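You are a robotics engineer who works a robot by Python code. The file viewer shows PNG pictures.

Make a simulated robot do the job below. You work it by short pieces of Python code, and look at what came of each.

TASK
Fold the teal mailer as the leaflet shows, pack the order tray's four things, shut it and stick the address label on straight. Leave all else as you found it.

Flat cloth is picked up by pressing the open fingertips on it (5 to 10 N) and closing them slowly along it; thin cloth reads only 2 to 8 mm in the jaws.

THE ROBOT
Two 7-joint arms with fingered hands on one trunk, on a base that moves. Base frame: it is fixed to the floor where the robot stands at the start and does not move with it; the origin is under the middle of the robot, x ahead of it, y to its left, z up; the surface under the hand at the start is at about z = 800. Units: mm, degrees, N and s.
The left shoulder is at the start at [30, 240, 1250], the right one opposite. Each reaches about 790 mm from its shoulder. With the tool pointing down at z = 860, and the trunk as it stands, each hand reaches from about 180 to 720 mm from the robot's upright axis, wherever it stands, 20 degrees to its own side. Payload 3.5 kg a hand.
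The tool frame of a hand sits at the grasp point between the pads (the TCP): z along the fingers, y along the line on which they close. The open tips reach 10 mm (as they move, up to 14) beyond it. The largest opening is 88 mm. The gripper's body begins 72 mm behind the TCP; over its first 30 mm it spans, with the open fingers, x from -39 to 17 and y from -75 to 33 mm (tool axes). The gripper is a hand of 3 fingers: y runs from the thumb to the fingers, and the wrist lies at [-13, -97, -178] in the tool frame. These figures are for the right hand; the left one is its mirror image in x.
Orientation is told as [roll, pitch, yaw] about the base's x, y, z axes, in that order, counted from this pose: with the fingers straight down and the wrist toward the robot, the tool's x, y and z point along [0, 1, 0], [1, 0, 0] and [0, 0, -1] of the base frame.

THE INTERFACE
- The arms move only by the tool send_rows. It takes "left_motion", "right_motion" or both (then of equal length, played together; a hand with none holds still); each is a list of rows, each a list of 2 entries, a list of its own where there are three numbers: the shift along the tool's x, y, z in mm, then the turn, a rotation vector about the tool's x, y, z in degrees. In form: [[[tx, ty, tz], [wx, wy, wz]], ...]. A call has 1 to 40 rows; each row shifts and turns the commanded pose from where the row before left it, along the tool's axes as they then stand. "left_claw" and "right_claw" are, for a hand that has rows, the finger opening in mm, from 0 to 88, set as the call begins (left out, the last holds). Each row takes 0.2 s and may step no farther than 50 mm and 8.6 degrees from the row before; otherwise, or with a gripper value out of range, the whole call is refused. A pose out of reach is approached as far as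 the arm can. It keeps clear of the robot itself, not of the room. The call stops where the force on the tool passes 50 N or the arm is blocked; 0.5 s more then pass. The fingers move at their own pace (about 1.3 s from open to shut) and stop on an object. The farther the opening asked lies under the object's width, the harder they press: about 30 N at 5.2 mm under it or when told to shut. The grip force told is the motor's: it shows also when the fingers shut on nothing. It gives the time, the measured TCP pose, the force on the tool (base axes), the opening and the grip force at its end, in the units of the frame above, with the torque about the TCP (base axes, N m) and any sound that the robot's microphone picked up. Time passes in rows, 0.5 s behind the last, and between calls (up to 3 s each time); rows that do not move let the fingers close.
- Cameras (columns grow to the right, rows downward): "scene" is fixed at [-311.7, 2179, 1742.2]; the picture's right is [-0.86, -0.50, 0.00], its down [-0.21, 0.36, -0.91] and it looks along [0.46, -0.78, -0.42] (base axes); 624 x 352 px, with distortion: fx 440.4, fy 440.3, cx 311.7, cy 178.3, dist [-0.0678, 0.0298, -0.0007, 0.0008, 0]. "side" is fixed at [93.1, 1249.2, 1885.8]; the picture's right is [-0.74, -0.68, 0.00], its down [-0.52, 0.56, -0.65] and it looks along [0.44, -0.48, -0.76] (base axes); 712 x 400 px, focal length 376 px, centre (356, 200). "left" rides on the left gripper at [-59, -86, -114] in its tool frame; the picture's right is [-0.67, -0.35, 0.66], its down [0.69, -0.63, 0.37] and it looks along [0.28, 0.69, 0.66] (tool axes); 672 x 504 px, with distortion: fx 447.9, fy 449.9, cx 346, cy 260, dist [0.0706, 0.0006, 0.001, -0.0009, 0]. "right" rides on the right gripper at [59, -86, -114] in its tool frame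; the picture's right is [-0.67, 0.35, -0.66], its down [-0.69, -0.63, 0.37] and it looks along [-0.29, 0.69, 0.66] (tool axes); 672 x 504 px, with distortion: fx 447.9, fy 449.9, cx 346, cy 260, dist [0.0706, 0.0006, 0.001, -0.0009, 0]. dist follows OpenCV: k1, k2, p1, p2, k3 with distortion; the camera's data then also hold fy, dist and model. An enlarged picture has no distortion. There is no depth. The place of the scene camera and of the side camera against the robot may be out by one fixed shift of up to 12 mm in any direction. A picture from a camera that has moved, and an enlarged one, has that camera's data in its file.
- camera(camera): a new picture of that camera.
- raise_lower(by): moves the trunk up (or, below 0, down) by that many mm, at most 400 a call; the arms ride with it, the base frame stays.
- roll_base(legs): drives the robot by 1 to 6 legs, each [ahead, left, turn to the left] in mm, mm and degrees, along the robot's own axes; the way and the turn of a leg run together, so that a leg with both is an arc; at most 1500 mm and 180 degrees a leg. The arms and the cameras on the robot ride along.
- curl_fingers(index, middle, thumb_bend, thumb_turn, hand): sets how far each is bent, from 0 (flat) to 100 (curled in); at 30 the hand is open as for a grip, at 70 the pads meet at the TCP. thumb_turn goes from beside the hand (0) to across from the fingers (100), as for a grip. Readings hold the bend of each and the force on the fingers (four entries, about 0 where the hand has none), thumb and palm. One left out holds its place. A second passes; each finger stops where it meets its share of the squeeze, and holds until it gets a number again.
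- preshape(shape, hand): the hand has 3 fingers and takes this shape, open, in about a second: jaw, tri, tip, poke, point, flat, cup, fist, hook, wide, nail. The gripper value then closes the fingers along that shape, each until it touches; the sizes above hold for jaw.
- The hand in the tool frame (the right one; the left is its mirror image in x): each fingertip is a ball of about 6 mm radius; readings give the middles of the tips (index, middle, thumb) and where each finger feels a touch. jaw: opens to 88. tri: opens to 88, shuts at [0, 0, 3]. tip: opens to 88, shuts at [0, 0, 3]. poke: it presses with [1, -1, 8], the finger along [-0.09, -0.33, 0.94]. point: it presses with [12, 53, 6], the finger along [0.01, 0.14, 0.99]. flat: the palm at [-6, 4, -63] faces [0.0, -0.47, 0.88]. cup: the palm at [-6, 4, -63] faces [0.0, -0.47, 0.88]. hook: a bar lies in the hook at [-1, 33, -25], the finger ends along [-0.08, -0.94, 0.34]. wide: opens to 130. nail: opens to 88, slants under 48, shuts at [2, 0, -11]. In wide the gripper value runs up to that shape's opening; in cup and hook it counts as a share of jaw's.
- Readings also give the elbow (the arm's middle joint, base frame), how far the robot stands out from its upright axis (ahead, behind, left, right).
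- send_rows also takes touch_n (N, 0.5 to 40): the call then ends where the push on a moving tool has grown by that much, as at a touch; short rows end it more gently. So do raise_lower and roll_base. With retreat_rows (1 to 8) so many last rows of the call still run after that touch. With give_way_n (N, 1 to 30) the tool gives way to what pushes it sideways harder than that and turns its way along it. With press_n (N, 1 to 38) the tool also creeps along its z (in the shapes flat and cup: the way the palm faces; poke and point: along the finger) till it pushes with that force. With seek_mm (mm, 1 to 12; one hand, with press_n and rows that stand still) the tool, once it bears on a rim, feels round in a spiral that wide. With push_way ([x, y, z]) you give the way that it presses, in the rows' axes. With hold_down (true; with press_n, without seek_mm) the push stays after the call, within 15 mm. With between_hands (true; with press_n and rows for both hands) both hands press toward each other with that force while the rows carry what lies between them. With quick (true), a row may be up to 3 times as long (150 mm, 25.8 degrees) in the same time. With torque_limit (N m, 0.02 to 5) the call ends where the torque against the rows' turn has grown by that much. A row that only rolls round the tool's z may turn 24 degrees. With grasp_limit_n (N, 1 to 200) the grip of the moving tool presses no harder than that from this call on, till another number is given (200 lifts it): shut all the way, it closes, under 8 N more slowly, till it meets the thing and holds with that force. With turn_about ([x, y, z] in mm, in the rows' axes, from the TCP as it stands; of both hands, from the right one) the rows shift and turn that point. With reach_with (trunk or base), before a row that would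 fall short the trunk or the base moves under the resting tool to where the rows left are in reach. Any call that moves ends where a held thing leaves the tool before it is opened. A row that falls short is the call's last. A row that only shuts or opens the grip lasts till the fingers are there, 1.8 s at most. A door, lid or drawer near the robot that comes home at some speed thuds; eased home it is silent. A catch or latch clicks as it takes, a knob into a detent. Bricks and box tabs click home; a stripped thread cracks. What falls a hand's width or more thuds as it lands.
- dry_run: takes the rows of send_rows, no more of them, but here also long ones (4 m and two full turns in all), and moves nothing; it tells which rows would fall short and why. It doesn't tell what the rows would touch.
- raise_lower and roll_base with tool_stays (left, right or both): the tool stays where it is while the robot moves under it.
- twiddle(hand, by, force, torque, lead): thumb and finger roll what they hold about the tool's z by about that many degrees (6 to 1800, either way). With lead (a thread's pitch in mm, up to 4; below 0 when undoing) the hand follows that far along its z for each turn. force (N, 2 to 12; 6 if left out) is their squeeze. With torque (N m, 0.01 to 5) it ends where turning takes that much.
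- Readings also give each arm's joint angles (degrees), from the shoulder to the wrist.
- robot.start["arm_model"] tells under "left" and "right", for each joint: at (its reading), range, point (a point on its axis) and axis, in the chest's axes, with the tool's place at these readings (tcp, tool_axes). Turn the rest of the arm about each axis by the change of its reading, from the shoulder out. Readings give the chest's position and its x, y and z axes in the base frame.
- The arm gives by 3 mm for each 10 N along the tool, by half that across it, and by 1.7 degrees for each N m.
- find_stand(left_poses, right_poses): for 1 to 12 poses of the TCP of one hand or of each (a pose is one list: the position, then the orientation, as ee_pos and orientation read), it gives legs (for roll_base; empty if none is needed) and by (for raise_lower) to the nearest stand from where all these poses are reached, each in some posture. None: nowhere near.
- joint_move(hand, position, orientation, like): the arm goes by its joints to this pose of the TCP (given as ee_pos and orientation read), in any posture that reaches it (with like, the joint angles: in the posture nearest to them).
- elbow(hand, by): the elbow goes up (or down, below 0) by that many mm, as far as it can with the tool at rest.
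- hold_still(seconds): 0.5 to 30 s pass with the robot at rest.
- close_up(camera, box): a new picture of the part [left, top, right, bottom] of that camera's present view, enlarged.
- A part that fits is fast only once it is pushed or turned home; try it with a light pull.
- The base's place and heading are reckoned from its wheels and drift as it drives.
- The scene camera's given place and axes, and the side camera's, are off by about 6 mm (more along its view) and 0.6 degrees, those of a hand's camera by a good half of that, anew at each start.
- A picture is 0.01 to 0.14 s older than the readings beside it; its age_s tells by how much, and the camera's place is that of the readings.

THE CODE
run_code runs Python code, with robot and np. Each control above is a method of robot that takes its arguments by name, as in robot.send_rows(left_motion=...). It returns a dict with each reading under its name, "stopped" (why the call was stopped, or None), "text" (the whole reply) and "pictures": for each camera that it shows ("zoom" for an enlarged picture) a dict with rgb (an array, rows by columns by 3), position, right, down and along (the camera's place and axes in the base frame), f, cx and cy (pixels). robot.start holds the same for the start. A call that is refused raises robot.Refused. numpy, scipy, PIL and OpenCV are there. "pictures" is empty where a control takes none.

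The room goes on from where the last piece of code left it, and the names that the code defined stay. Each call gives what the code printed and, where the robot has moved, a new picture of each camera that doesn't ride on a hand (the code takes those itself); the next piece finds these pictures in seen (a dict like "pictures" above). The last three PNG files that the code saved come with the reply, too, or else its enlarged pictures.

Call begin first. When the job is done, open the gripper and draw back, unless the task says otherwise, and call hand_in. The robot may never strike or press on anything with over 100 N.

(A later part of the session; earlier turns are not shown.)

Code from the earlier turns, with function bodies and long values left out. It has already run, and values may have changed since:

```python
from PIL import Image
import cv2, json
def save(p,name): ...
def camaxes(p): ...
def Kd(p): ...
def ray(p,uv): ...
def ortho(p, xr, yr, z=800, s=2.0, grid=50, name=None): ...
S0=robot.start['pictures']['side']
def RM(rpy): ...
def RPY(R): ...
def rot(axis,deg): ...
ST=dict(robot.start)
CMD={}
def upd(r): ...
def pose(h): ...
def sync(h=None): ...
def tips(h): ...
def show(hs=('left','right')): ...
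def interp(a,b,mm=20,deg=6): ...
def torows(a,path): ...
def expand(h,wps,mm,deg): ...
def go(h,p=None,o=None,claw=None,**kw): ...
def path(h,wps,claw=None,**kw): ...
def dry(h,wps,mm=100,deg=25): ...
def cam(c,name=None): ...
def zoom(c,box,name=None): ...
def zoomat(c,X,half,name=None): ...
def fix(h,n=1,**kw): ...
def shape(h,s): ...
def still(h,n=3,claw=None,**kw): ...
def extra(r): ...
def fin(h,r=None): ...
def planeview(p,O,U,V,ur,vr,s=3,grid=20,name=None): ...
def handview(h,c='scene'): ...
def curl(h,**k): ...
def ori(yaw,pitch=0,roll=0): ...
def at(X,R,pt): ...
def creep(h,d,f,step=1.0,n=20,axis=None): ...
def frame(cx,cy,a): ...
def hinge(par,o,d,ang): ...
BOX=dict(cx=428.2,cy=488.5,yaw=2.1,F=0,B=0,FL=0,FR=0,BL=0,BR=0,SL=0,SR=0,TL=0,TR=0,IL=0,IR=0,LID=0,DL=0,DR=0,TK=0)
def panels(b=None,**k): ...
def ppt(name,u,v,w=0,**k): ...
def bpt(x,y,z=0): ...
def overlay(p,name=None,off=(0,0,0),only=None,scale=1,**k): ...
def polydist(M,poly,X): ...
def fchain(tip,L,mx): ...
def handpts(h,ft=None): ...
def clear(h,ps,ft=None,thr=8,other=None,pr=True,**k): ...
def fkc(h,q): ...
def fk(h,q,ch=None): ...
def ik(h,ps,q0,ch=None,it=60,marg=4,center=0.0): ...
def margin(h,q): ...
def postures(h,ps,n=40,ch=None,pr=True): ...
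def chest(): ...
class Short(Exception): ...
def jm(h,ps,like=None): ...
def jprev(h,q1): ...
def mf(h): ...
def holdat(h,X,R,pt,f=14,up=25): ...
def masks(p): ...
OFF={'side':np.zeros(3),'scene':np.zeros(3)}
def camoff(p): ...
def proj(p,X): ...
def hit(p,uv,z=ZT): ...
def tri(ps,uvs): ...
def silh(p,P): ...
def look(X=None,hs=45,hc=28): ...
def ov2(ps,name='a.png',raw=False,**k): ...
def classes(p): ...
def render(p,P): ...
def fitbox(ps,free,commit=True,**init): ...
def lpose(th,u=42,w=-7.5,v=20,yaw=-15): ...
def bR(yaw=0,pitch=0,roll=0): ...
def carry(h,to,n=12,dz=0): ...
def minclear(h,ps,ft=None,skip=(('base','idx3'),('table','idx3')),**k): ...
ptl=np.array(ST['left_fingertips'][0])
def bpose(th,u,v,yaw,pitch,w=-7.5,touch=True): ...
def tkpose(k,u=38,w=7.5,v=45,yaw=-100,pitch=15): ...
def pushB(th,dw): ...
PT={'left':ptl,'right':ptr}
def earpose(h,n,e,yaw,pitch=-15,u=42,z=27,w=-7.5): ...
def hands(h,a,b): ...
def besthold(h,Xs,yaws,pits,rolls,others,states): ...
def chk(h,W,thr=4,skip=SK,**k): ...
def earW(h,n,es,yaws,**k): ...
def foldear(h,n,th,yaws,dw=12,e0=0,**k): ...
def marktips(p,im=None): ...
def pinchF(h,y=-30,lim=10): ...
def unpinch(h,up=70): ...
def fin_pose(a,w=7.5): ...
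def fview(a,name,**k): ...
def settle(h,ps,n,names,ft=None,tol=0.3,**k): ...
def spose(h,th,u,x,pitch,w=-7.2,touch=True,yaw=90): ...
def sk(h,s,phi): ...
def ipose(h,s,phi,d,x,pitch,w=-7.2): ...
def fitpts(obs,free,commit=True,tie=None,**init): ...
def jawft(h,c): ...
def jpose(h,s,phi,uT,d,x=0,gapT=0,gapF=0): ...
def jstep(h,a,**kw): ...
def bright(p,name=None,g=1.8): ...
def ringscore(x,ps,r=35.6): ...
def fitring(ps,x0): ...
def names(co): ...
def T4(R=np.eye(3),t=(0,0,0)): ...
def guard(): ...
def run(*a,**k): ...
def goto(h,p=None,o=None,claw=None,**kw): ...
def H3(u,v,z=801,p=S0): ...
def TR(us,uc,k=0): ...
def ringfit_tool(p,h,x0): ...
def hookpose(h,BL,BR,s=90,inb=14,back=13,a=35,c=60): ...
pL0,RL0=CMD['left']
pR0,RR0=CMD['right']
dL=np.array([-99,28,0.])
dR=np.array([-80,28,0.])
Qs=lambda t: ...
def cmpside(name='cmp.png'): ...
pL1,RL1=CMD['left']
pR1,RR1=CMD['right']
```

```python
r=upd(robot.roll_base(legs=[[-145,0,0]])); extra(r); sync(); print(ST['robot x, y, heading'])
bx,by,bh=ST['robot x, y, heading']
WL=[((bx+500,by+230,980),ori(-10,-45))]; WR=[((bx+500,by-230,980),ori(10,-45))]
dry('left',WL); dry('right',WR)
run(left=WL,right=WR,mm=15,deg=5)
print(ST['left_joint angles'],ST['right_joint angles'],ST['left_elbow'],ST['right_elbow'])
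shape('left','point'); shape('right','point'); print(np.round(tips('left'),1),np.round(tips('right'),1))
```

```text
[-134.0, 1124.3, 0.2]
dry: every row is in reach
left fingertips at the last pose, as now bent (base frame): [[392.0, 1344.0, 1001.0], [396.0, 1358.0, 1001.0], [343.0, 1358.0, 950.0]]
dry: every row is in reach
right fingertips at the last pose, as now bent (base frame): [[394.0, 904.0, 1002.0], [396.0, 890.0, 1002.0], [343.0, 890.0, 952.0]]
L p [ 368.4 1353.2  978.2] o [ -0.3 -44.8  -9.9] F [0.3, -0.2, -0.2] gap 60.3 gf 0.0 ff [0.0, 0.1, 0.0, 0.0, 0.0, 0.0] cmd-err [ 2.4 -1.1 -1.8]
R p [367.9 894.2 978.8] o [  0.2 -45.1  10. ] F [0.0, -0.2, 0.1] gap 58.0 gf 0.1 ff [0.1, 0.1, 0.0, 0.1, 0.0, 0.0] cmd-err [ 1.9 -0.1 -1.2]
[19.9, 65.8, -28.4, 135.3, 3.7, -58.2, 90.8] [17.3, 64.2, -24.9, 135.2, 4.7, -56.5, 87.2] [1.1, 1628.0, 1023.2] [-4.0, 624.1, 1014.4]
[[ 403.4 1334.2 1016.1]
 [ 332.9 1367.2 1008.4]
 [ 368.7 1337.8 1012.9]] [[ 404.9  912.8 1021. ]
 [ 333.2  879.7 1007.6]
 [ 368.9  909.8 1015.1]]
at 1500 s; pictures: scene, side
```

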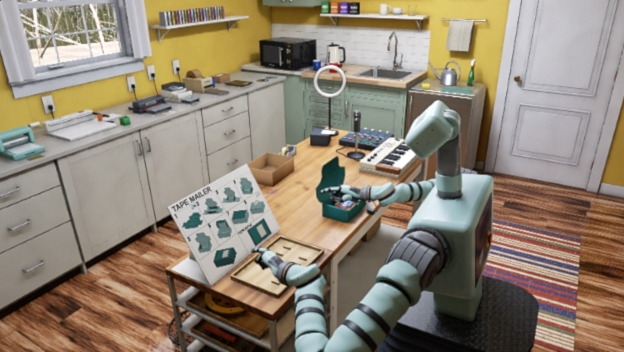

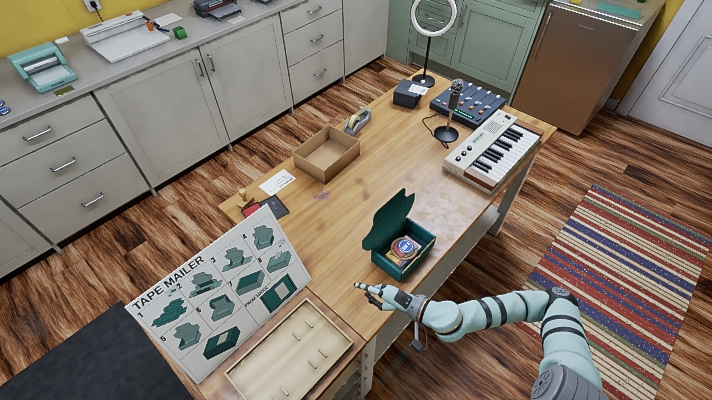

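```python
r=upd(robot.roll_base(legs=[[0,-465,0]],touch_n=5)); extra(r); sync(); show(); print(ST['robot x, y, heading'])
run(left=[((370,800,920),ori(-25,-30))],right=[((370,470,920),ori(25,-30))],mm=15)
B1=cam('left'); B2=cam('right'); ov2([B1,B2],'b12.png')
```

```text
L p [370.4 875.  978.1] o [ -0.4 -44.8 -10.1] F [0.6, 0.4, 0.0] gap 0.1 gf 0.1 ff [0.0, 0.1, 0.1, 0.1, 0.0, 0.1] cmd-err [0. 0. 0.]
R p [367.  416.3 979.2] o [  0.4 -45.1   9.4] F [-0.4, 0.4, 0.0] gap 0.0 gf 0.1 ff [0.0, 0.0, 0.1, 0.0, 0.0, 0.0] cmd-err [0. 0. 0.]
[-130.0, 650.3, -0.4]
L p [370.5 799.9 921.5] o [ -0.1 -30.3 -24.8] F [0.0, -0.6, 0.2] gap 0.1 gf 0.2 ff [0.1, 0.0, 0.0, 0.0, 0.0, 0.1] cmd-err [ 0.5 -0.1  1.5]
R p [369.6 467.4 920. ] o [  0.  -30.1  25. ] F [0.5, 0.8, -0.7] gap 0.0 gf 0.0 ff [0.0, 0.0, 0.1, 0.1, 0.0, 0.1] cmd-err [-0.4 -2.6  0. ]
at 1511 s; pictures: scene, side, b12.png
```

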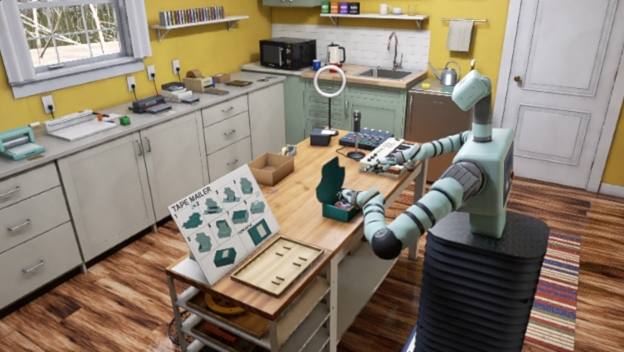

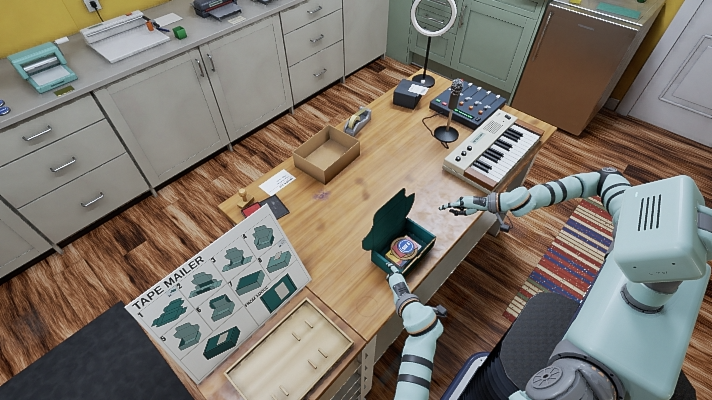

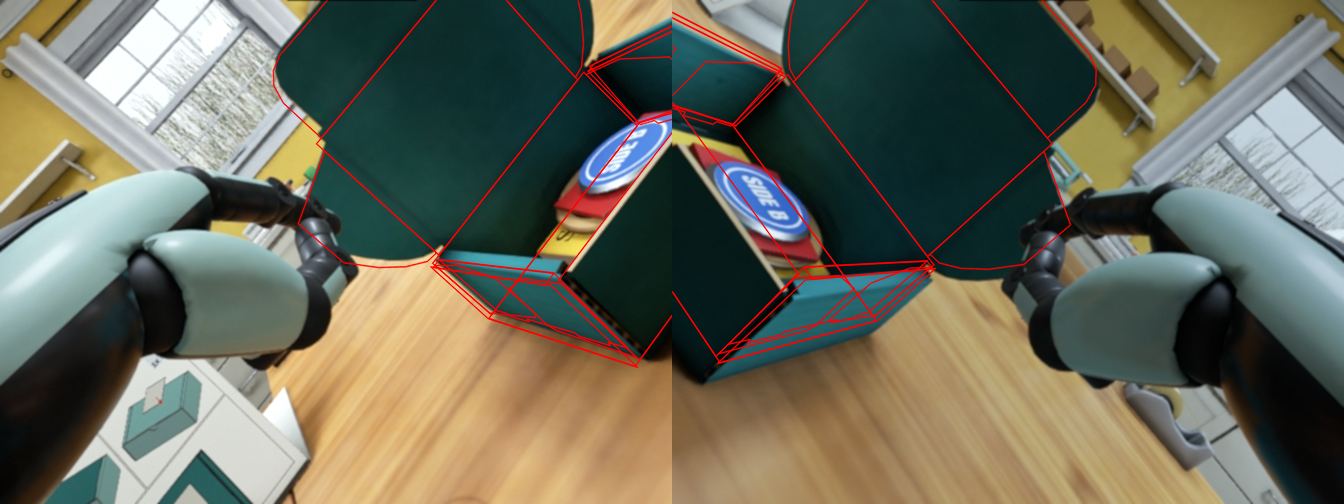

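```python
FIX0=dict(cx=449.5,cy=638.8,yaw=-0.1)
b1=fitbox([B1],['cx','cy','yaw','LID'],commit=False,cy=628)
b2=fitbox([B2],['cx','cy','yaw','LID'],commit=False,cy=628)
b3=fitbox([B1,B2],['cx','cy','yaw','LID','DL','DR','TK'],commit=True,cy=628)
ov2([B1,B2],'b12.png')
```

```text
{'cx': 451.8, 'cy': 628.0, 'yaw': -2.4, 'LID': 3.6} cost -45.4 best -93.6
{'cx': 438.4, 'cy': 627.5, 'yaw': -0.9, 'LID': -3.5} cost -44.6 best -106.1
{'cx': 444.9, 'cy': 628.2, 'yaw': -1.2, 'LID': -1.8, 'DL': 12.2, 'DR': -3.5, 'TK': -0.8} cost -88.8 best -199.7
at 1511 s; pictures: b12.png
```

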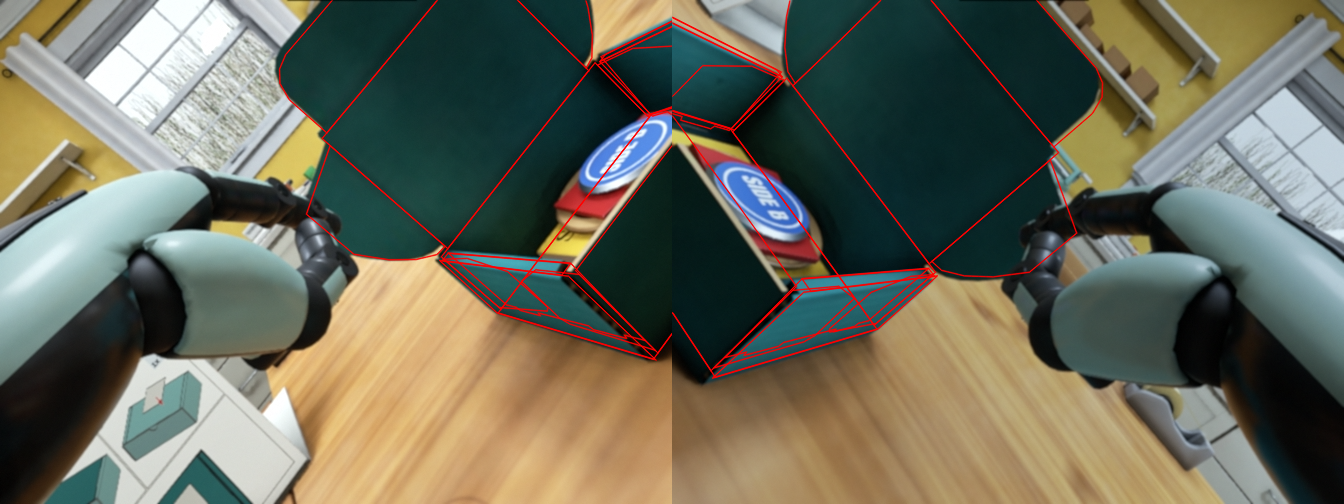

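```python
BOX.update(LID=1.5,DL=1,DR=0,TK=0)
print(ST['left_fingertips'],ST['right_fingertips'],ptl,PT)
fd=np.array([0,0.14,0.99])
def sqpose(h,al,gap=0,yw=10,v=70,s=12,pitch=-42):
    sg=1 if h=='left' else -1; nm='DL' if h=='left' else 'DR'
    tip=np.array(TIP[h]); R=bR(-sg*yw,pitch)
    out=rot([0,0,1],BOX['yaw'])@np.array([0,sg,0.])
    k={nm:al}
    if al<=80:
        X=ppt(nm,48,-sg*v,0,**k)+out*(7.0+gap); return at(X,R,tip-s*fd)
    X=ppt(nm,39,-sg*(v-7),-(7.0+gap),**k); return at(X,R,tip)
TIP={h:ST[h+'_fingertips'][0] for h in('left','right')}
for al in(0,40,80,81,112):
    for h in('left','right'):
        ps=sqpose(h,al); print(al,h,np.round(ps[0]+ps[1]@TIP[h],1),clear(h,ps,thr=6,pr=False,other=sqpose('right' if h=='left' else 'left',al),DL=al,DR=al))
WL=[sqpose('left',0,gap=15)]; WR=[sqpose('right',0,gap=15)]
run(left=[(WL[0][0]+[-60,10,0],WL[0][1])]+WL,right=[(WR[0][0]+[-60,-10,0],WR[0][1])]+WR,mm=10,touch_n=3)
sync(); run(left=WL,right=WR)
L=look(bpt(60,0,100),45,28)
Image.fromarray(np.hstack([cv2.resize(marktips(p,overlay(p)),(712,400)) for p in L])).save('l.png')
```

```text
[[-12.9, 53.1, -0.4], [7.2, -5.6, -48.0], [-15.1, 25.6, -23.0]] [[12.4, 53.5, 0.7], [-8.0, -5.7, -48.0], [15.3, 26.1, -22.6]] [-12.7  53.5   0.6] {'left': array([-12.7,  53.5,   0.6]), 'right': array([12.1, 51.9,  0.4])}
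0 left [523.6 763.  922.1] [('DL', 'idx2', 0.2)]
0 right [517.9 490.2 922.1] [('DR', 'idx3', 0.4)]
40 left [492.6 752.4 923.5] [('DL', 'idx2', 0.2)]
40 right [487.4 502.1 923.5] [('DR', 'idx3', 0.4)]
80 left [475.6 724.3 924.3] [('DL', 'idx3', -0.0)]
80 right [471.6 530.9 924.3] [('DR', 'idx3', -0.1)]
81 left [476.  723.6 924.5] [('DL', 'idx3', 0.0)]
81 right [472.  531.6 924.5] [('DR', 'idx3', -0.0)]
112 left [474.2 702.5 924.6] [('DL', 'idx3', -0.0)]
112 right [471.1 552.8 924.6] [('DR', 'idx3', 0.0)]
L p [490.5 798.2 887.2] o [ -0.2 -42.  -11. ] F [0.1, 0.0, 0.1] gap 0.1 gf 0.0 ff [0.0, 0.0, 0.0, 0.1, 0.0, 0.0] cmd-err [ 2.5 -0.   1. ]
R p [480.  457.3 886.8] o [ -0.1 -41.9   9.1] F [0.0, 0.1, -0.1] gap 0.0 gf 0.0 ff [0.0, 0.0, 0.1, 0.0, 0.1, 0.0] cmd-err [0.2 0.5 0. ]
L p [487.4 799.4 885.7] o [ -0.2 -42.  -11. ] F [1.0, 0.3, -1.1] gap 0.1 gf 0.0 ff [0.0, 0.0, 0.1, 0.0, 0.0, 0.0] cmd-err [-0.6  1.2 -0.5]
R p [478.9 454.6 885.6] o [ -0.1 -41.8   8.6] F [0.7, -0.7, 0.8] gap 0.0 gf 0.1 ff [0.0, 0.0, 0.0, 0.1, 0.1, 0.0] cmd-err [-0.9 -2.2 -1.2]
at 1518 s; pictures: scene, side, l.png
```

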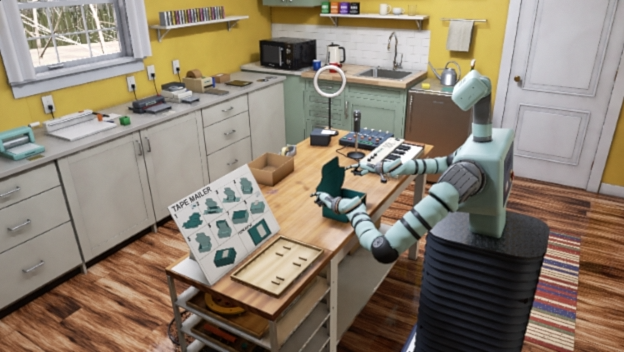

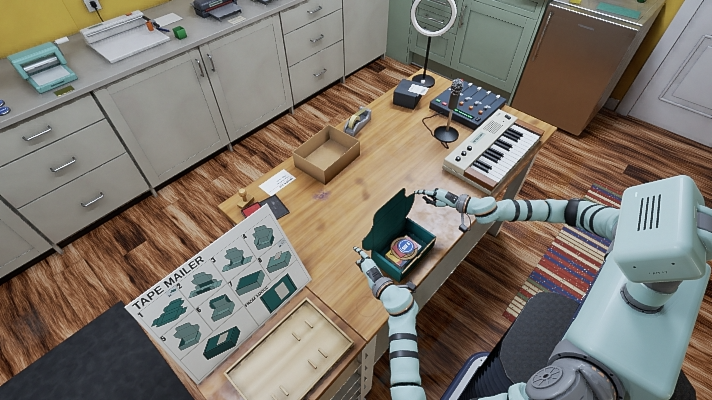

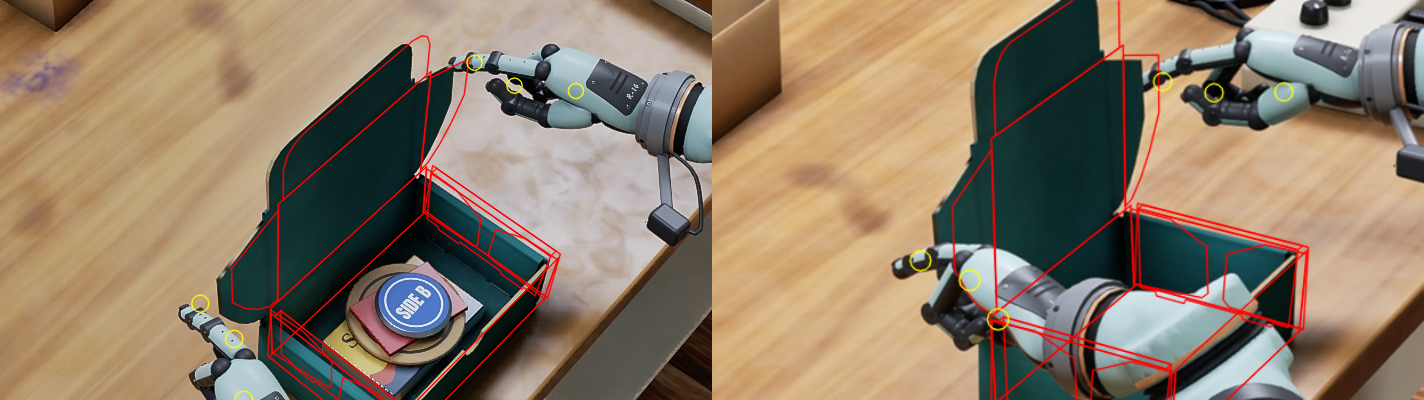

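```python
ZZ=[zoomat(c_,tips(h)[0],hw) for c_,hw in(('side',17),('scene',15)) for h in('left','right')]
ims=[cv2.resize(marktips(p),(712,400)) for p in ZZ]
Image.fromarray(np.vstack([np.hstack(ims[:2]),np.hstack(ims[2:])])).save('l.png')
print([p['rgb'].shape for p in ZZ])
```

```text
[(400, 712, 3), (400, 712, 3), (350, 624, 3), (350, 624, 3)]
at 1518 s; pictures: l.png
```

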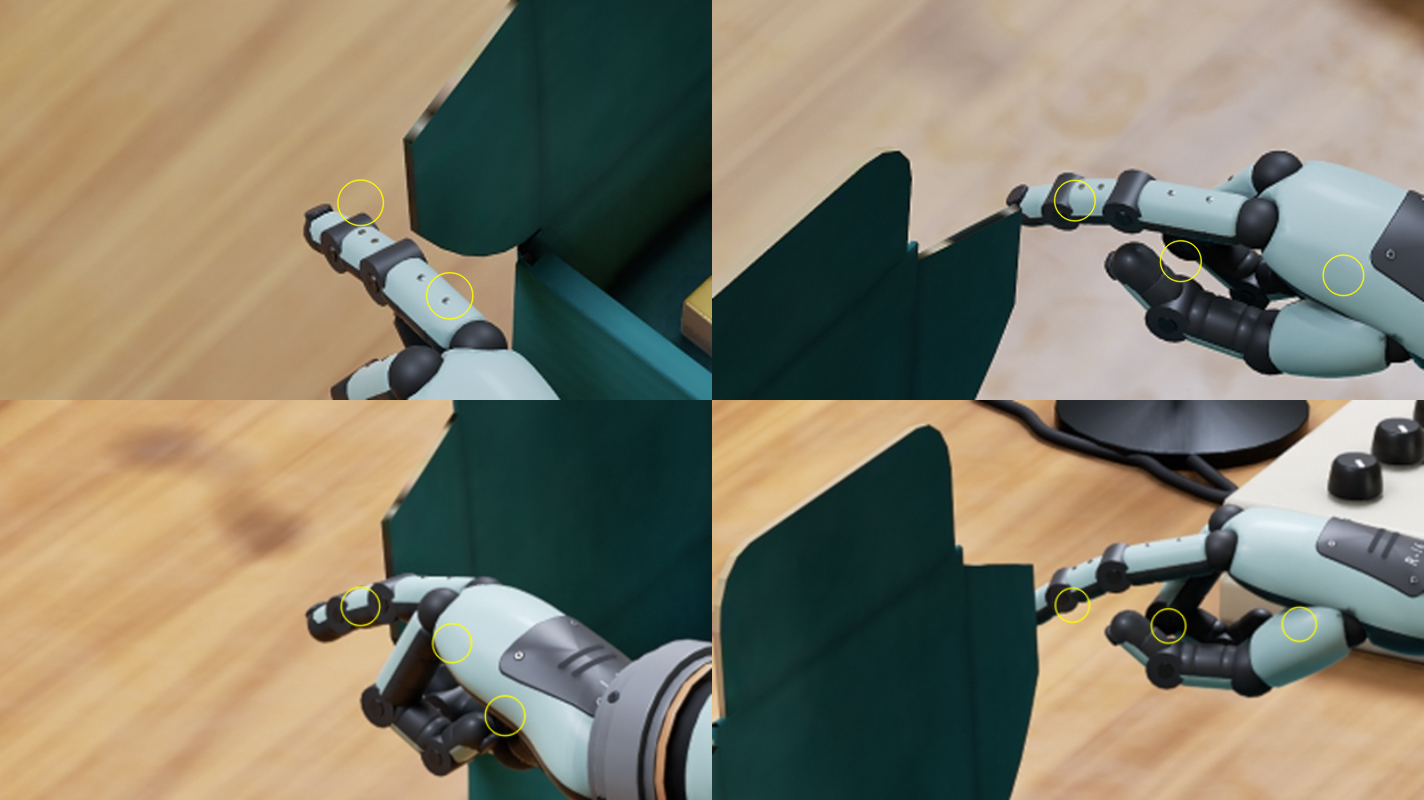

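```python
from scipy.optimize import least_squares
obs={'side':[(ZZ[0],tips('left')[0],(326,230)),(ZZ[1],tips('right')[0],(318,207)),(ZZ[1],tips('right')[2],(421,267))],
     'scene':[(ZZ[2],tips('left')[0],np.array((326,221))*624/712),(ZZ[3],tips('right')[2],np.array((418,229))*624/712)]}
for c_ in obs:
    o0=OFF[c_].copy()
    f_=lambda d: np.concatenate([proj(p,X+d)[0]-uv for p,X,uv in obs[c_]]+[d*0.3])
    r_=least_squares(f_,np.zeros(3)); print(c_,np.round(r_.x,1),np.round(r_.fun,1)); OFF[c_]=o0+r_.x
L=look(bpt(60,0,80),48,30)
fitbox(L,['cx','cy','yaw','LID'],commit=False)
Image.fromarray(np.hstack([cv2.resize(marktips(p,overlay(p)),(712,400)) for p in L])).save('l.png')
```

```text
side [ 6.9  9.4 -3.4] [ -9.8 -13.    4.4   6.8   6.8   7.5   2.1   2.8  -1. ]
scene [10.3  5.4 -3.9] [-2.9 -4.5  3.7  4.9  3.1  1.6 -1.2]
{'cx': 439.2, 'cy': 629.5, 'yaw': -0.0, 'LID': 0.3} cost -29.1 best -82.0
at 1518 s; pictures: l.png
```

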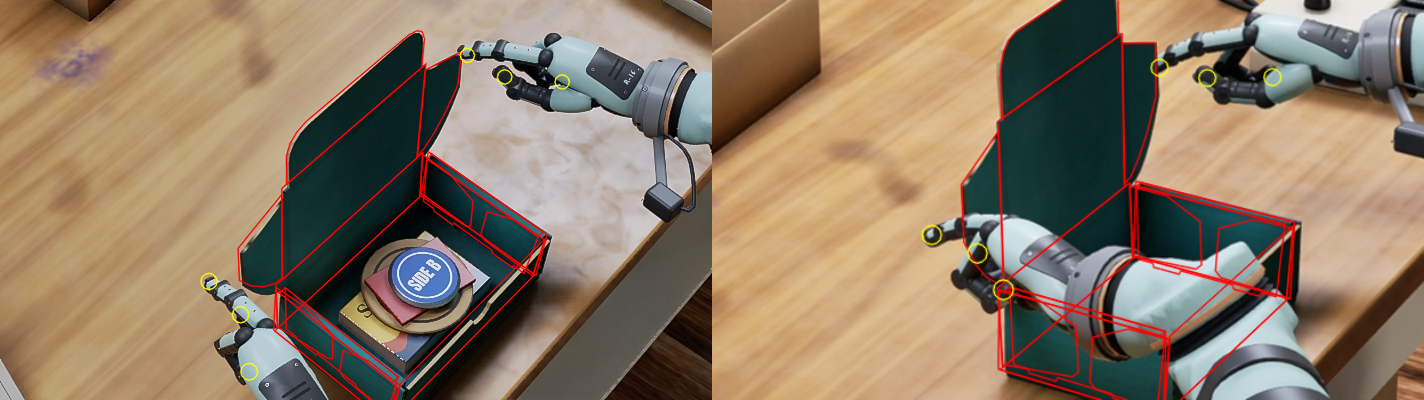

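```python
OFF['side']=OFF['side']-np.array([6.9,9.4,-3.4])+[5.3,11.6,0]; OFF['scene']=OFF['scene']-np.array([10.3,5.4,-3.9])+[6.3,11.9,0]
BOX.update(cx=443.7,cy=627.2,yaw=-0.8,LID=2.3)
def both(f,**kw):
    return run(left=f('left'),right=f('right'),**kw)
both(lambda h:[(sqpose(h,0,gap=5)[0]+[3,0,0],sqpose(h,0)[1])],mm=3,touch_n=2); sync()
both(lambda h:[(sqpose(h,0,gap=5)[0]+[3,0,0],sqpose(h,0)[1])])
both(lambda h:[sqpose(h,a_,gap=g_) for a_,g_ in[(3,0),(8,-1.5),(15,-2),(22,-2),(30,-2),(38,-2),(45,-2)]],mm=2.5,touch_n=7)
both(lambda h:[(None,None)]*3); print(mf('left'),mf('right'))
L=look(bpt(60,0,80),48,30); ov2(L,'l.png',raw=True)
```

```text
L p [484.4 786.7 885.4] o [  0.2 -42.3 -11. ] F [-0.7, 0.1, 0.2] gap 0.1 gf 0.0 ff [0.0, 0.0, 0.0, 0.1, 0.1, 0.0] cmd-err [-3.1 -0.9 -0.9]
R p [481.6 464.6 886.4] o [ -0.1 -41.8   9.2] F [-0.8, -0.4, 0.7] gap 0.0 gf 0.1 ff [0.0, 0.0, 0.0, 0.0, 0.1, 0.0] cmd-err [-0.3 -1.5 -0.4]
L p [487.9 788.9 886.2] o [ -0.2 -41.7 -10.7] F [0.1, 0.4, 0.3] gap 0.1 gf 0.0 ff [0.0, 0.0, 0.0, 0.0, 0.0, 0.0] cmd-err [ 0.4  1.3 -0.1]
R p [482.2 466.9 887.2] o [  0.2 -42.2   8.9] F [-0.5, -0.4, -0.3] gap 0.0 gf 0.1 ff [0.0, 0.1, 0.0, 0.1, 0.0, 0.0] cmd-err [0.3 0.8 0.4]
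L p [464.3 778.3 888.9] o [ -0.5 -41.8  -9.6] F [-0.8, 7.8, 0.4] gap 80.5 gf 0.1 ff [7.0, 0.1, 0.0, 0.0, 0.0, 0.0] cmd-err [0. 0. 0.]
R p [456.2 477.6 889.3] o [  0.9 -42.2   7.8] F [0.1, -6.3, -0.8] gap 80.4 gf 0.1 ff [6.8, 0.0, 0.1, 0.0, 0.0, 0.0] cmd-err [0. 0. 0.]
STOPPED stopped in row 16 (left hand): the force on the tool changed by as much as was asked; the commanded pose now lies on the row's line, as far along as the tool got
L p [464.2 778.5 889. ] o [ -0.6 -41.8  -9.5] F [0.4, 8.0, 0.0] gap 0.0 gf 0.1 ff [8.0, 0.0, 0.0, 0.0, 0.1, 0.0] cmd-err [-0.1  0.2  0.1]
R p [456.8 478.3 888.9] o [  1.  -42.2   7.5] F [0.5, -7.8, -0.7] gap 80.4 gf 0.1 ff [8.1, 0.0, 0.0, 0.0, 0.0, 0.0] cmd-err [ 0.6  0.7 -0.4]
[ 0.22  7.82 -0.41] [-0.17 -8.   -0.41]
at 1524 s; pictures: scene, side, l.png
```

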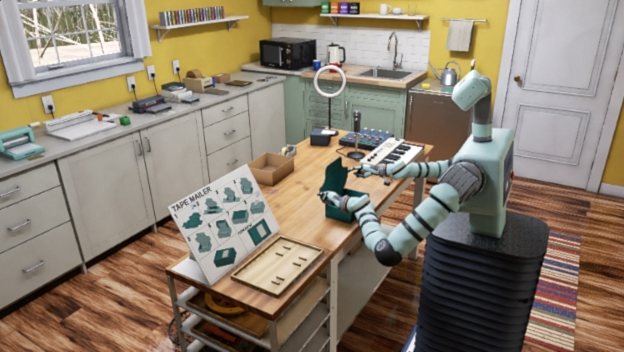

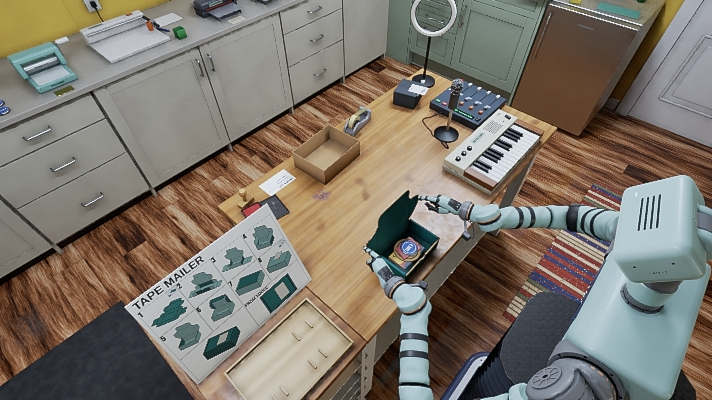

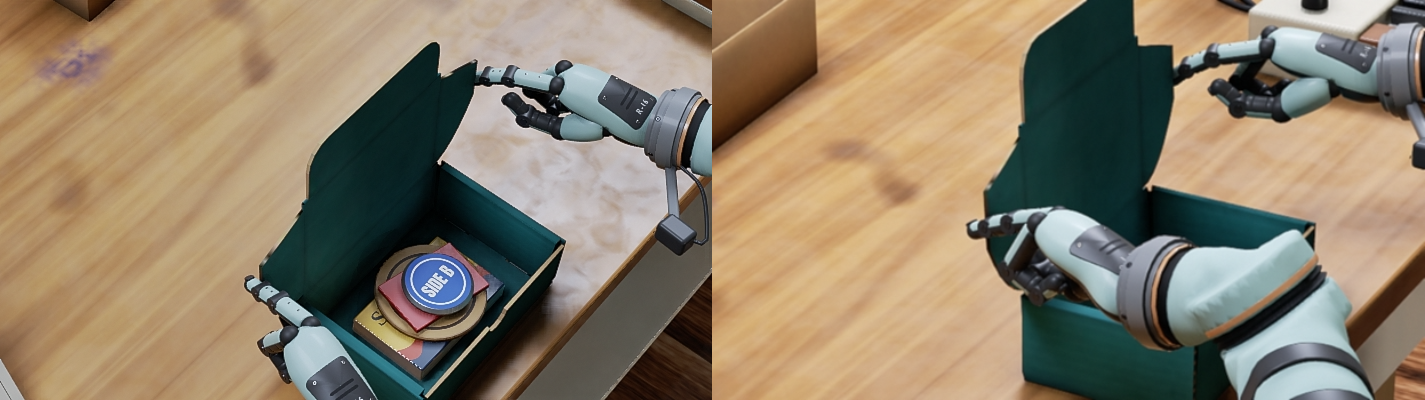

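```python
b_=fitbox(L,['cx','cy','yaw','LID','DL','DR'],commit=False,cx=432)
ov2(L,'l.png',**{k:b_[k] for k in('cx','cy','yaw','LID','DL','DR')})
print(np.round(tips('left')[0],1),np.round(tips('right')[0],1))
B1=cam('left'); B2=cam('right'); ov2([B1,B2],'b12.png',raw=True)
```

```text
{'cx': 428.5, 'cy': 627.3, 'yaw': 1.5, 'LID': 2.5, 'DL': 1.4, 'DR': 4.1} cost -24.4 best -74.1
[503.1 761.3 924.4] [492.9 494.1 923.9]
at 1524 s; pictures: l.png, b12.png
```

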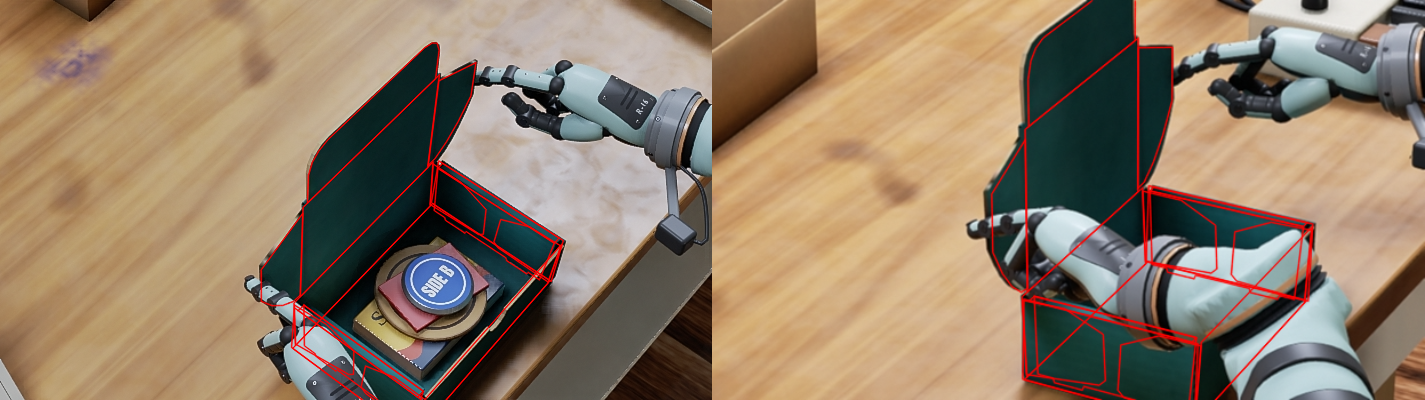

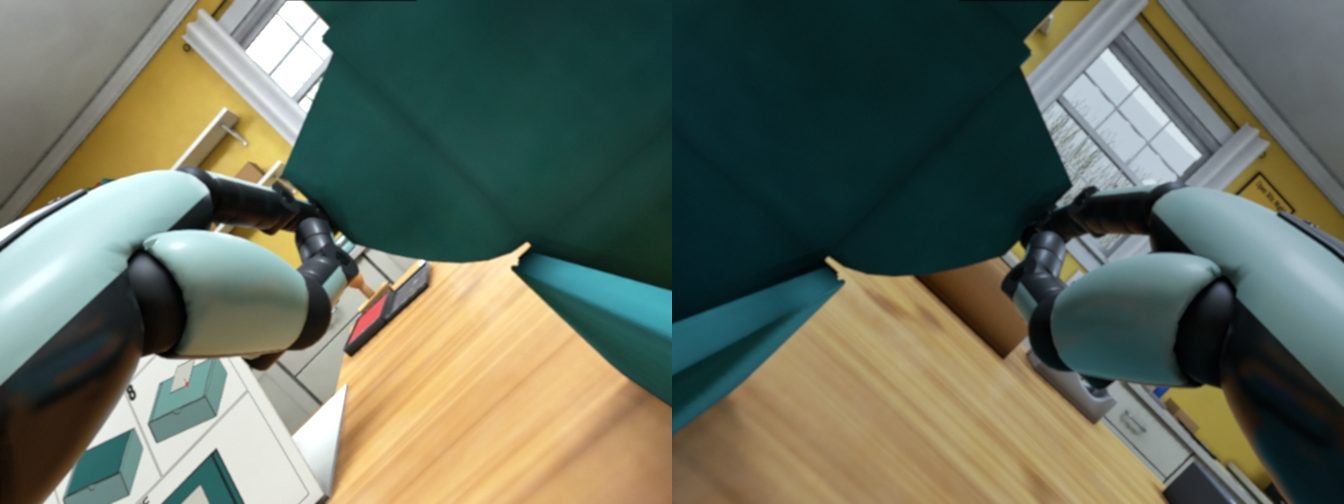

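```python
sync()
both(lambda h:[(CMD[h][0]+[0,25 if h=='left' else -25,0],CMD[h][1])],mm=4)
L=look(bpt(45,0,80),48,30); fitbox(L,['cx','cy','yaw','LID','DL','DR'],commit=True,cx=430); ov2(L,'l.png')
def dpose(h,al,gap=0,v=52):
    sg=1 if h=='left' else -1; nm='DL' if h=='left' else 'DR'
    tip=np.array(TIP[h]); yw=np.interp(al,[0,30,70,112],[68,55,30,30]); R=bR(-sg*yw,-35)
    X=ppt(nm,41,-sg*v,-(7.0+gap),**{nm:al}); return at(X,R,tip)
for h,h2,sg in(('left','right',1),('right','left',-1)):
    hp=at(bpt(-3,-8,43.5),bR(sg*35,5),TIP[h2]); nm='DL' if h=='left' else 'DR'
    print(h2,'hold',clear(h2,hp,thr=15,pr=False,**{nm:112}),np.round(ik(h2,hp,np.array(ST[h2+'_joint angles']))[0]))
    for al in(0,20,45,70,90,112):
        ps=dpose(h,al); q,e=ik(h,ps,np.array(ST[h+'_joint angles'])); print(al,clear(h,ps,thr=6,pr=False,other=hp,**{nm:al}),np.round(q),round(e,1))
```

```text
L p [464.1 802.9 887.9] o [  0.1 -41.7 -10.8] F [0.4, 0.9, -0.1] gap 0.0 gf 0.1 ff [0.0, 0.0, 0.0, 0.0, 0.0, 0.0] cmd-err [-0.1 -0.6 -1.1]
R p [455.3 456.5 889.6] o [  0.5 -42.2   8.6] F [-0.4, -0.7, 0.4] gap 0.1 gf 0.1 ff [0.0, 0.0, 0.0, 0.1, 0.1, 0.0] cmd-err [-1.5  3.2  0.7]
{'cx': 427.6, 'cy': 626.8, 'yaw': 1.8, 'LID': 2.4, 'DL': 0.1, 'DR': 2.8} cost -27.1 best -78.1
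right hold [] [ 65.  44. -62.  99.  75. -72.  52.]
0 [('DL', 'idx2', -2.6)] [ 71.  53. -82.  64. -10.  45.  62.] 0.1
20 [('DL', 'idx2', -0.9)] [ 66.  60. -79.  81.  -0.  24.  64.] 0.1
45 [('DL', 'idx3', 0.7)] [ 54.  62. -65.  99.  10.  -6.  66.] 0.0
70 [('DL', 'idx3', 0.8)] [ 40.  52. -50. 111.  11. -40.  73.] 0.0
90 [('DL', 'idx3', 0.6)] [ 40.  50. -50. 112.  11. -42.  73.] 0.0
112 [('DL', 'idx3', 0.4)] [ 41.  47. -51. 111.  11. -45.  73.] 0.0
left hold [] [ 65.  32. -59.  94.  69. -81.  62.]
0 [('DR', 'idx2', -2.8)] [ 72.  50. -84.  49. -16.  63.  57.] 0.1
20 [('DR', 'idx2', -0.9)] [ 69.  60. -82.  71.  -6.  40.  62.] 0.0
45 [('DR', 'idx3', 0.5)] [ 59.  66. -72.  92.   9.   9.  62.] 0.0
70 [('DR', 'idx3', 0.7)] [ 41.  60. -50. 108.  14. -26.  66.] 0.0
90 [('DR', 'idx3', 0.8)] [ 41.  58. -50. 110.  14. -29.  67.] 0.0
112 [('DR', 'idx3', 0.8)] [ 41.  56. -50. 110.  14. -31.  67.] 0.0
at 1526 s; pictures: scene, side, l.png
```

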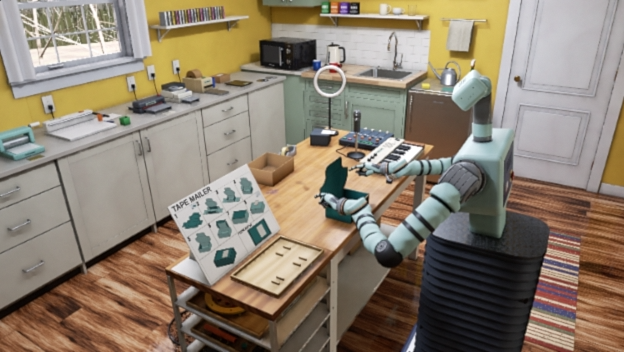

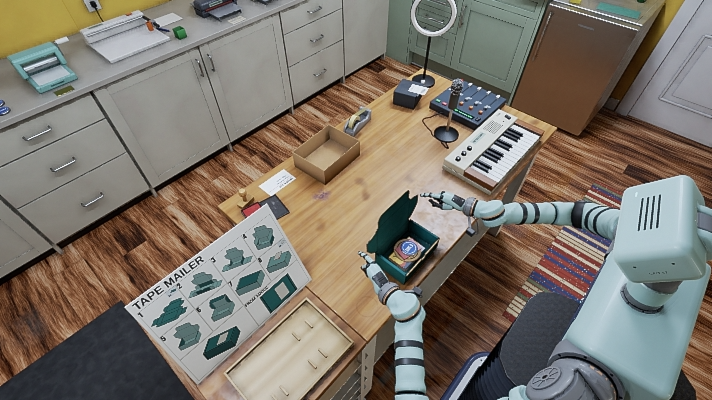

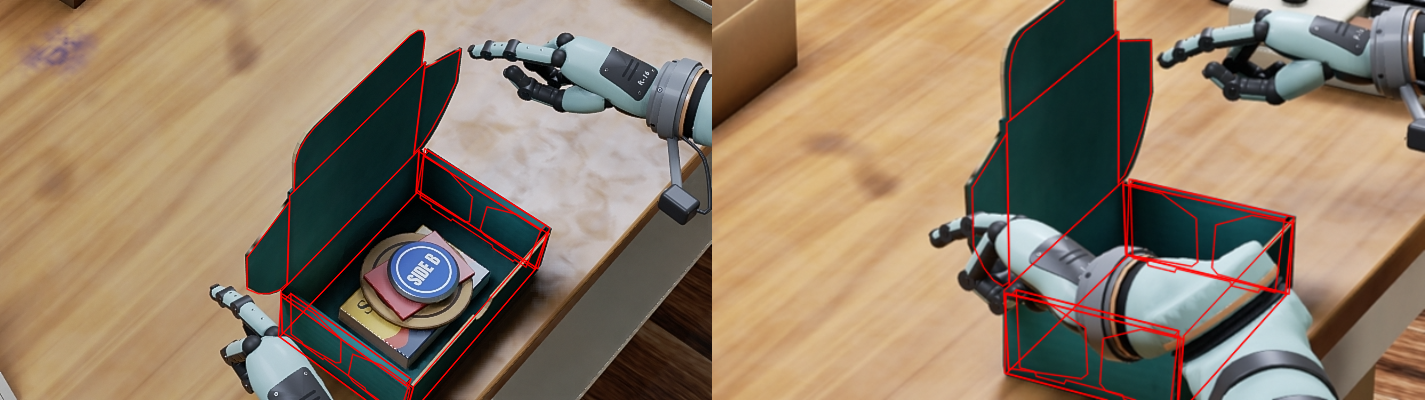

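```python
Rh=bR(35,5); Xh=bpt(-3,-8,43.5)
hp=at(Xh+[0,0,70],Rh,TIP['right']); clear('right',hp,thr=20)
go('right',CMD['right'][0]+[-70,0,30],mm=12,quiet=True)
go('right',hp[0]+[-20,-40,0],hp[1],mm=12,quiet=True); go('right',*hp,mm=12,quiet=True)
holdat('right',Xh,Rh,TIP['right'],f=10,up=25)
p0=dpose('left',0,gap=8)
W=[(p0[0]+[-30,45,0],p0[1]),(p0[0]+[0,30,0],p0[1]),p0]
for w in W: clear('left',w,thr=12,other=pose('right'))
dry('left',W)
path('left',W,mm=8,deg=4,touch_n=3); fix('left'); show('left'); print(ST['left_joint angles'])
L=look(bpt(45,0,80),48,30); ov2(L,'l.png')
```

```text
[]
hold right [0.62 0.74 8.45] [9.1, 0.0, 0.0, 0.0, 0.0, 0.1] [424.7 619.1 840.3]
[]
[]
[('DL', 'idx2', 5.0)]
dry: every row is in reach
left fingertips at the last pose, as now bent (base frame): [[504.0, 752.0, 910.0], [493.0, 830.0, 916.0], [487.0, 784.0, 913.0]]
L p [499.4 800.3 879.8] o [  0.7 -34.5 -67.5] F [-0.8, -0.2, 0.4] gap 0.0 gf 0.1 ff [0.0, 0.0, 0.1, 0.0, 0.0, 0.1] cmd-err [ 1.2  2.2 -0.8]
L p [497.6 796.1 881.4] o [ -0.4 -35.1 -65.8] F [0.1, 0.2, -0.4] gap 80.5 gf 0.0 ff [0.4, 0.0, 0.0, 0.1, 0.0, 0.1] cmd-err [-0.6 -2.   0.8]
[68.4, 51.4, -76.5, 62.0, -17.2, 45.2, 65.7]
at 1548 s; pictures: scene, side, l.png
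```

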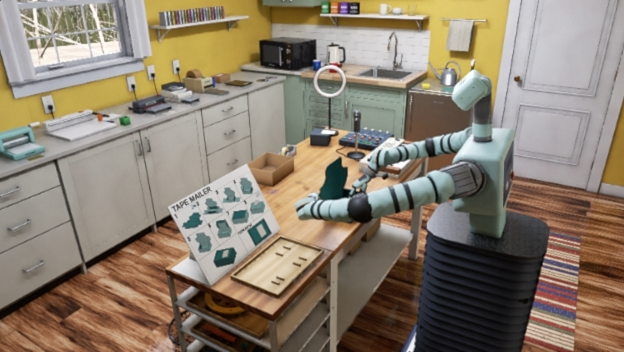

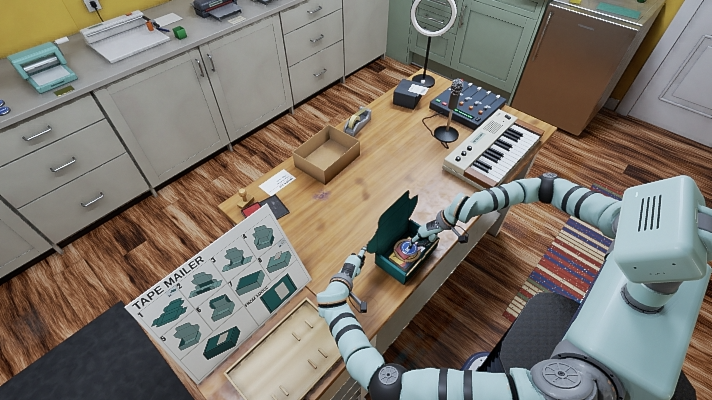

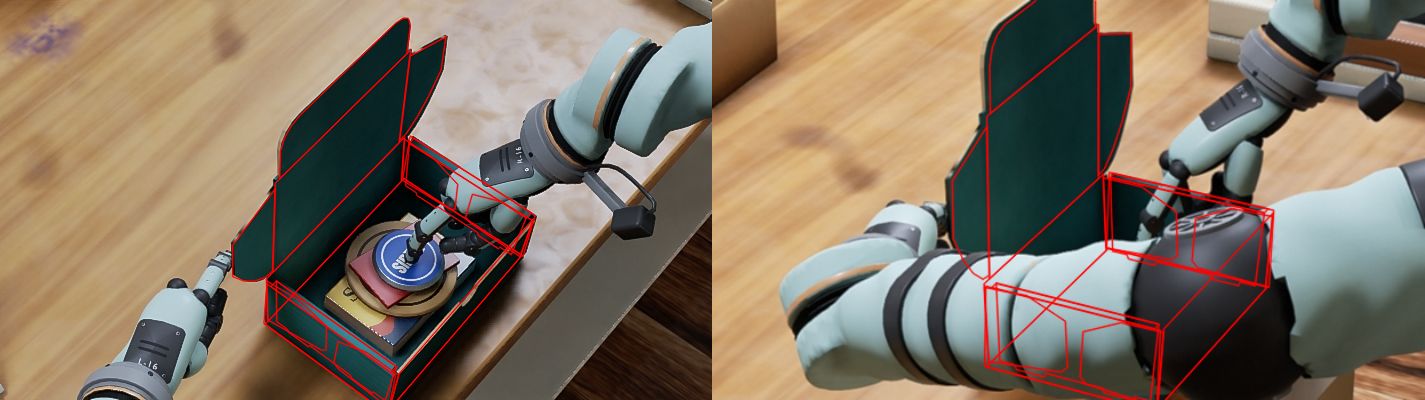

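```python
for a_ in(10,20,32,45):
    go('left',*dpose('left',a_),mm=3,deg=3,touch_n=7,quiet=True); still('left',quiet=True); print(a_,mf('left'),ST['left_finger forces'][0],ST['right_force'],ST['stopped'])
L=look(bpt(45,0,80),48,30); b_=fitbox(L,['cx','cy','yaw','LID','DL'],commit=False,DL=40); ov2(L,'l.png',**{k:b_[k] for k in('cx','cy','yaw','LID','DL')})
```

```text
10 [ 1.09  0.9  -0.25] 1.5 [-0.4, 0.6, 10.9] None
20 [1.79 0.36 0.54] 1.7 [-0.5, -1.0, 10.4] None
32 [ 1.46  1.26 -0.15] 1.8 [0.7, 0.2, 9.4] None
45 [ 1.62  1.   -0.64] 1.8 [0.1, -0.4, 8.7] None
{'cx': 427.2, 'cy': 626.1, 'yaw': 1.6, 'LID': 10.8, 'DL': 130.0} cost -17.3 best -50.4
at 1558 s; pictures: scene, side, l.png
```

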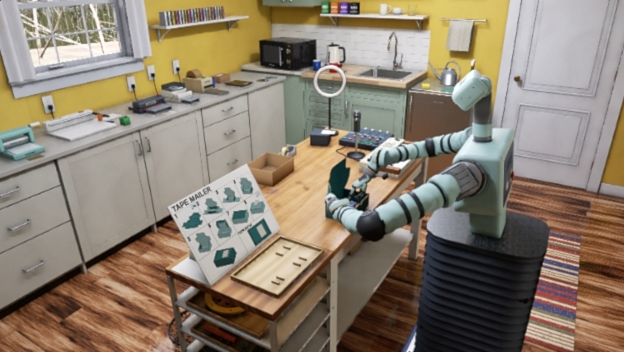

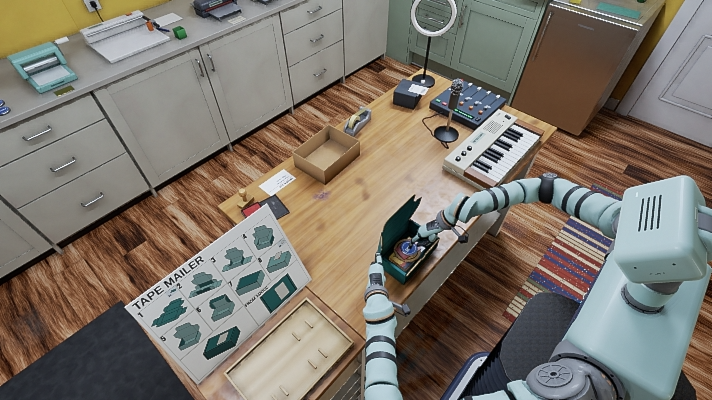

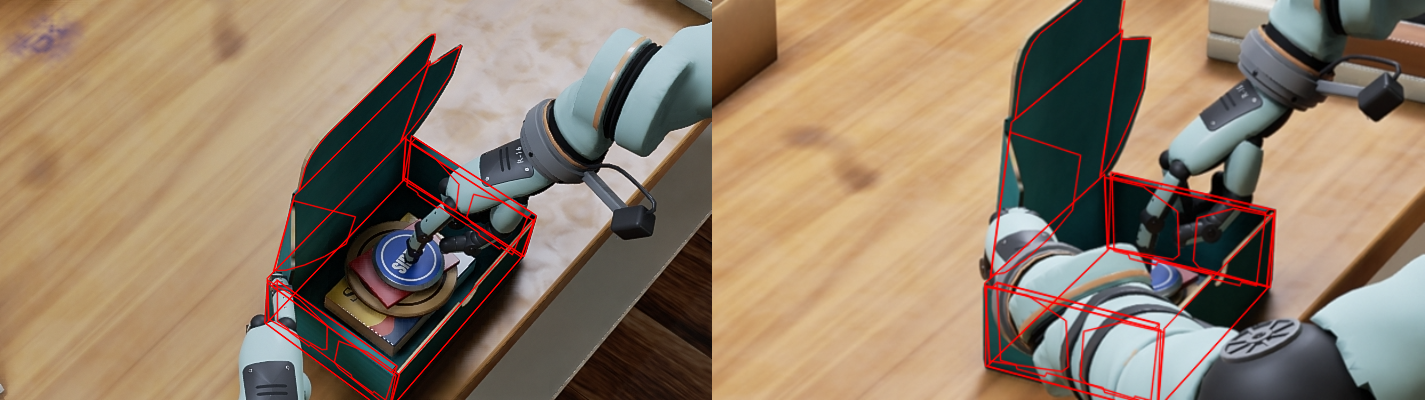

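```python
BOX.update(cx=427.4,cy=626.4,yaw=1.7)
for a_,l_ in((58,9),(70,7),(85,5),(100,4)):
    BOX['LID']=l_
    go('left',*dpose('left',a_,v=56),mm=3,deg=3,touch_n=7,quiet=True); print(a_,ST['left_force'],ST['left_finger forces'][0],ST['stopped'])
L=look(bpt(45,0,80),48,30); b_=fitbox(L,['LID'],commit=True,DL=100); ov2(L,'l.png')
print(np.round(tips('left')[0],1),np.round(ppt('DL',41,-56,-7),1))
B2=cam('right'); ov2([B2],'b2.png')
```

```text
58 [1.6, 1.2, 0.0] 2.3 None
70 [1.5, 2.6, -0.3] 2.2 None
85 [0.6, 1.9, -0.3] 1.9 None
100 [-0.2, 1.7, 0.1] 1.7 None
{'LID': 8.0} cost -26.9 best -59.5
[445.3 708.2 914.8] [443.3 709.7 913. ]
at 1565 s; pictures: scene, side, l.png, b2.png
```

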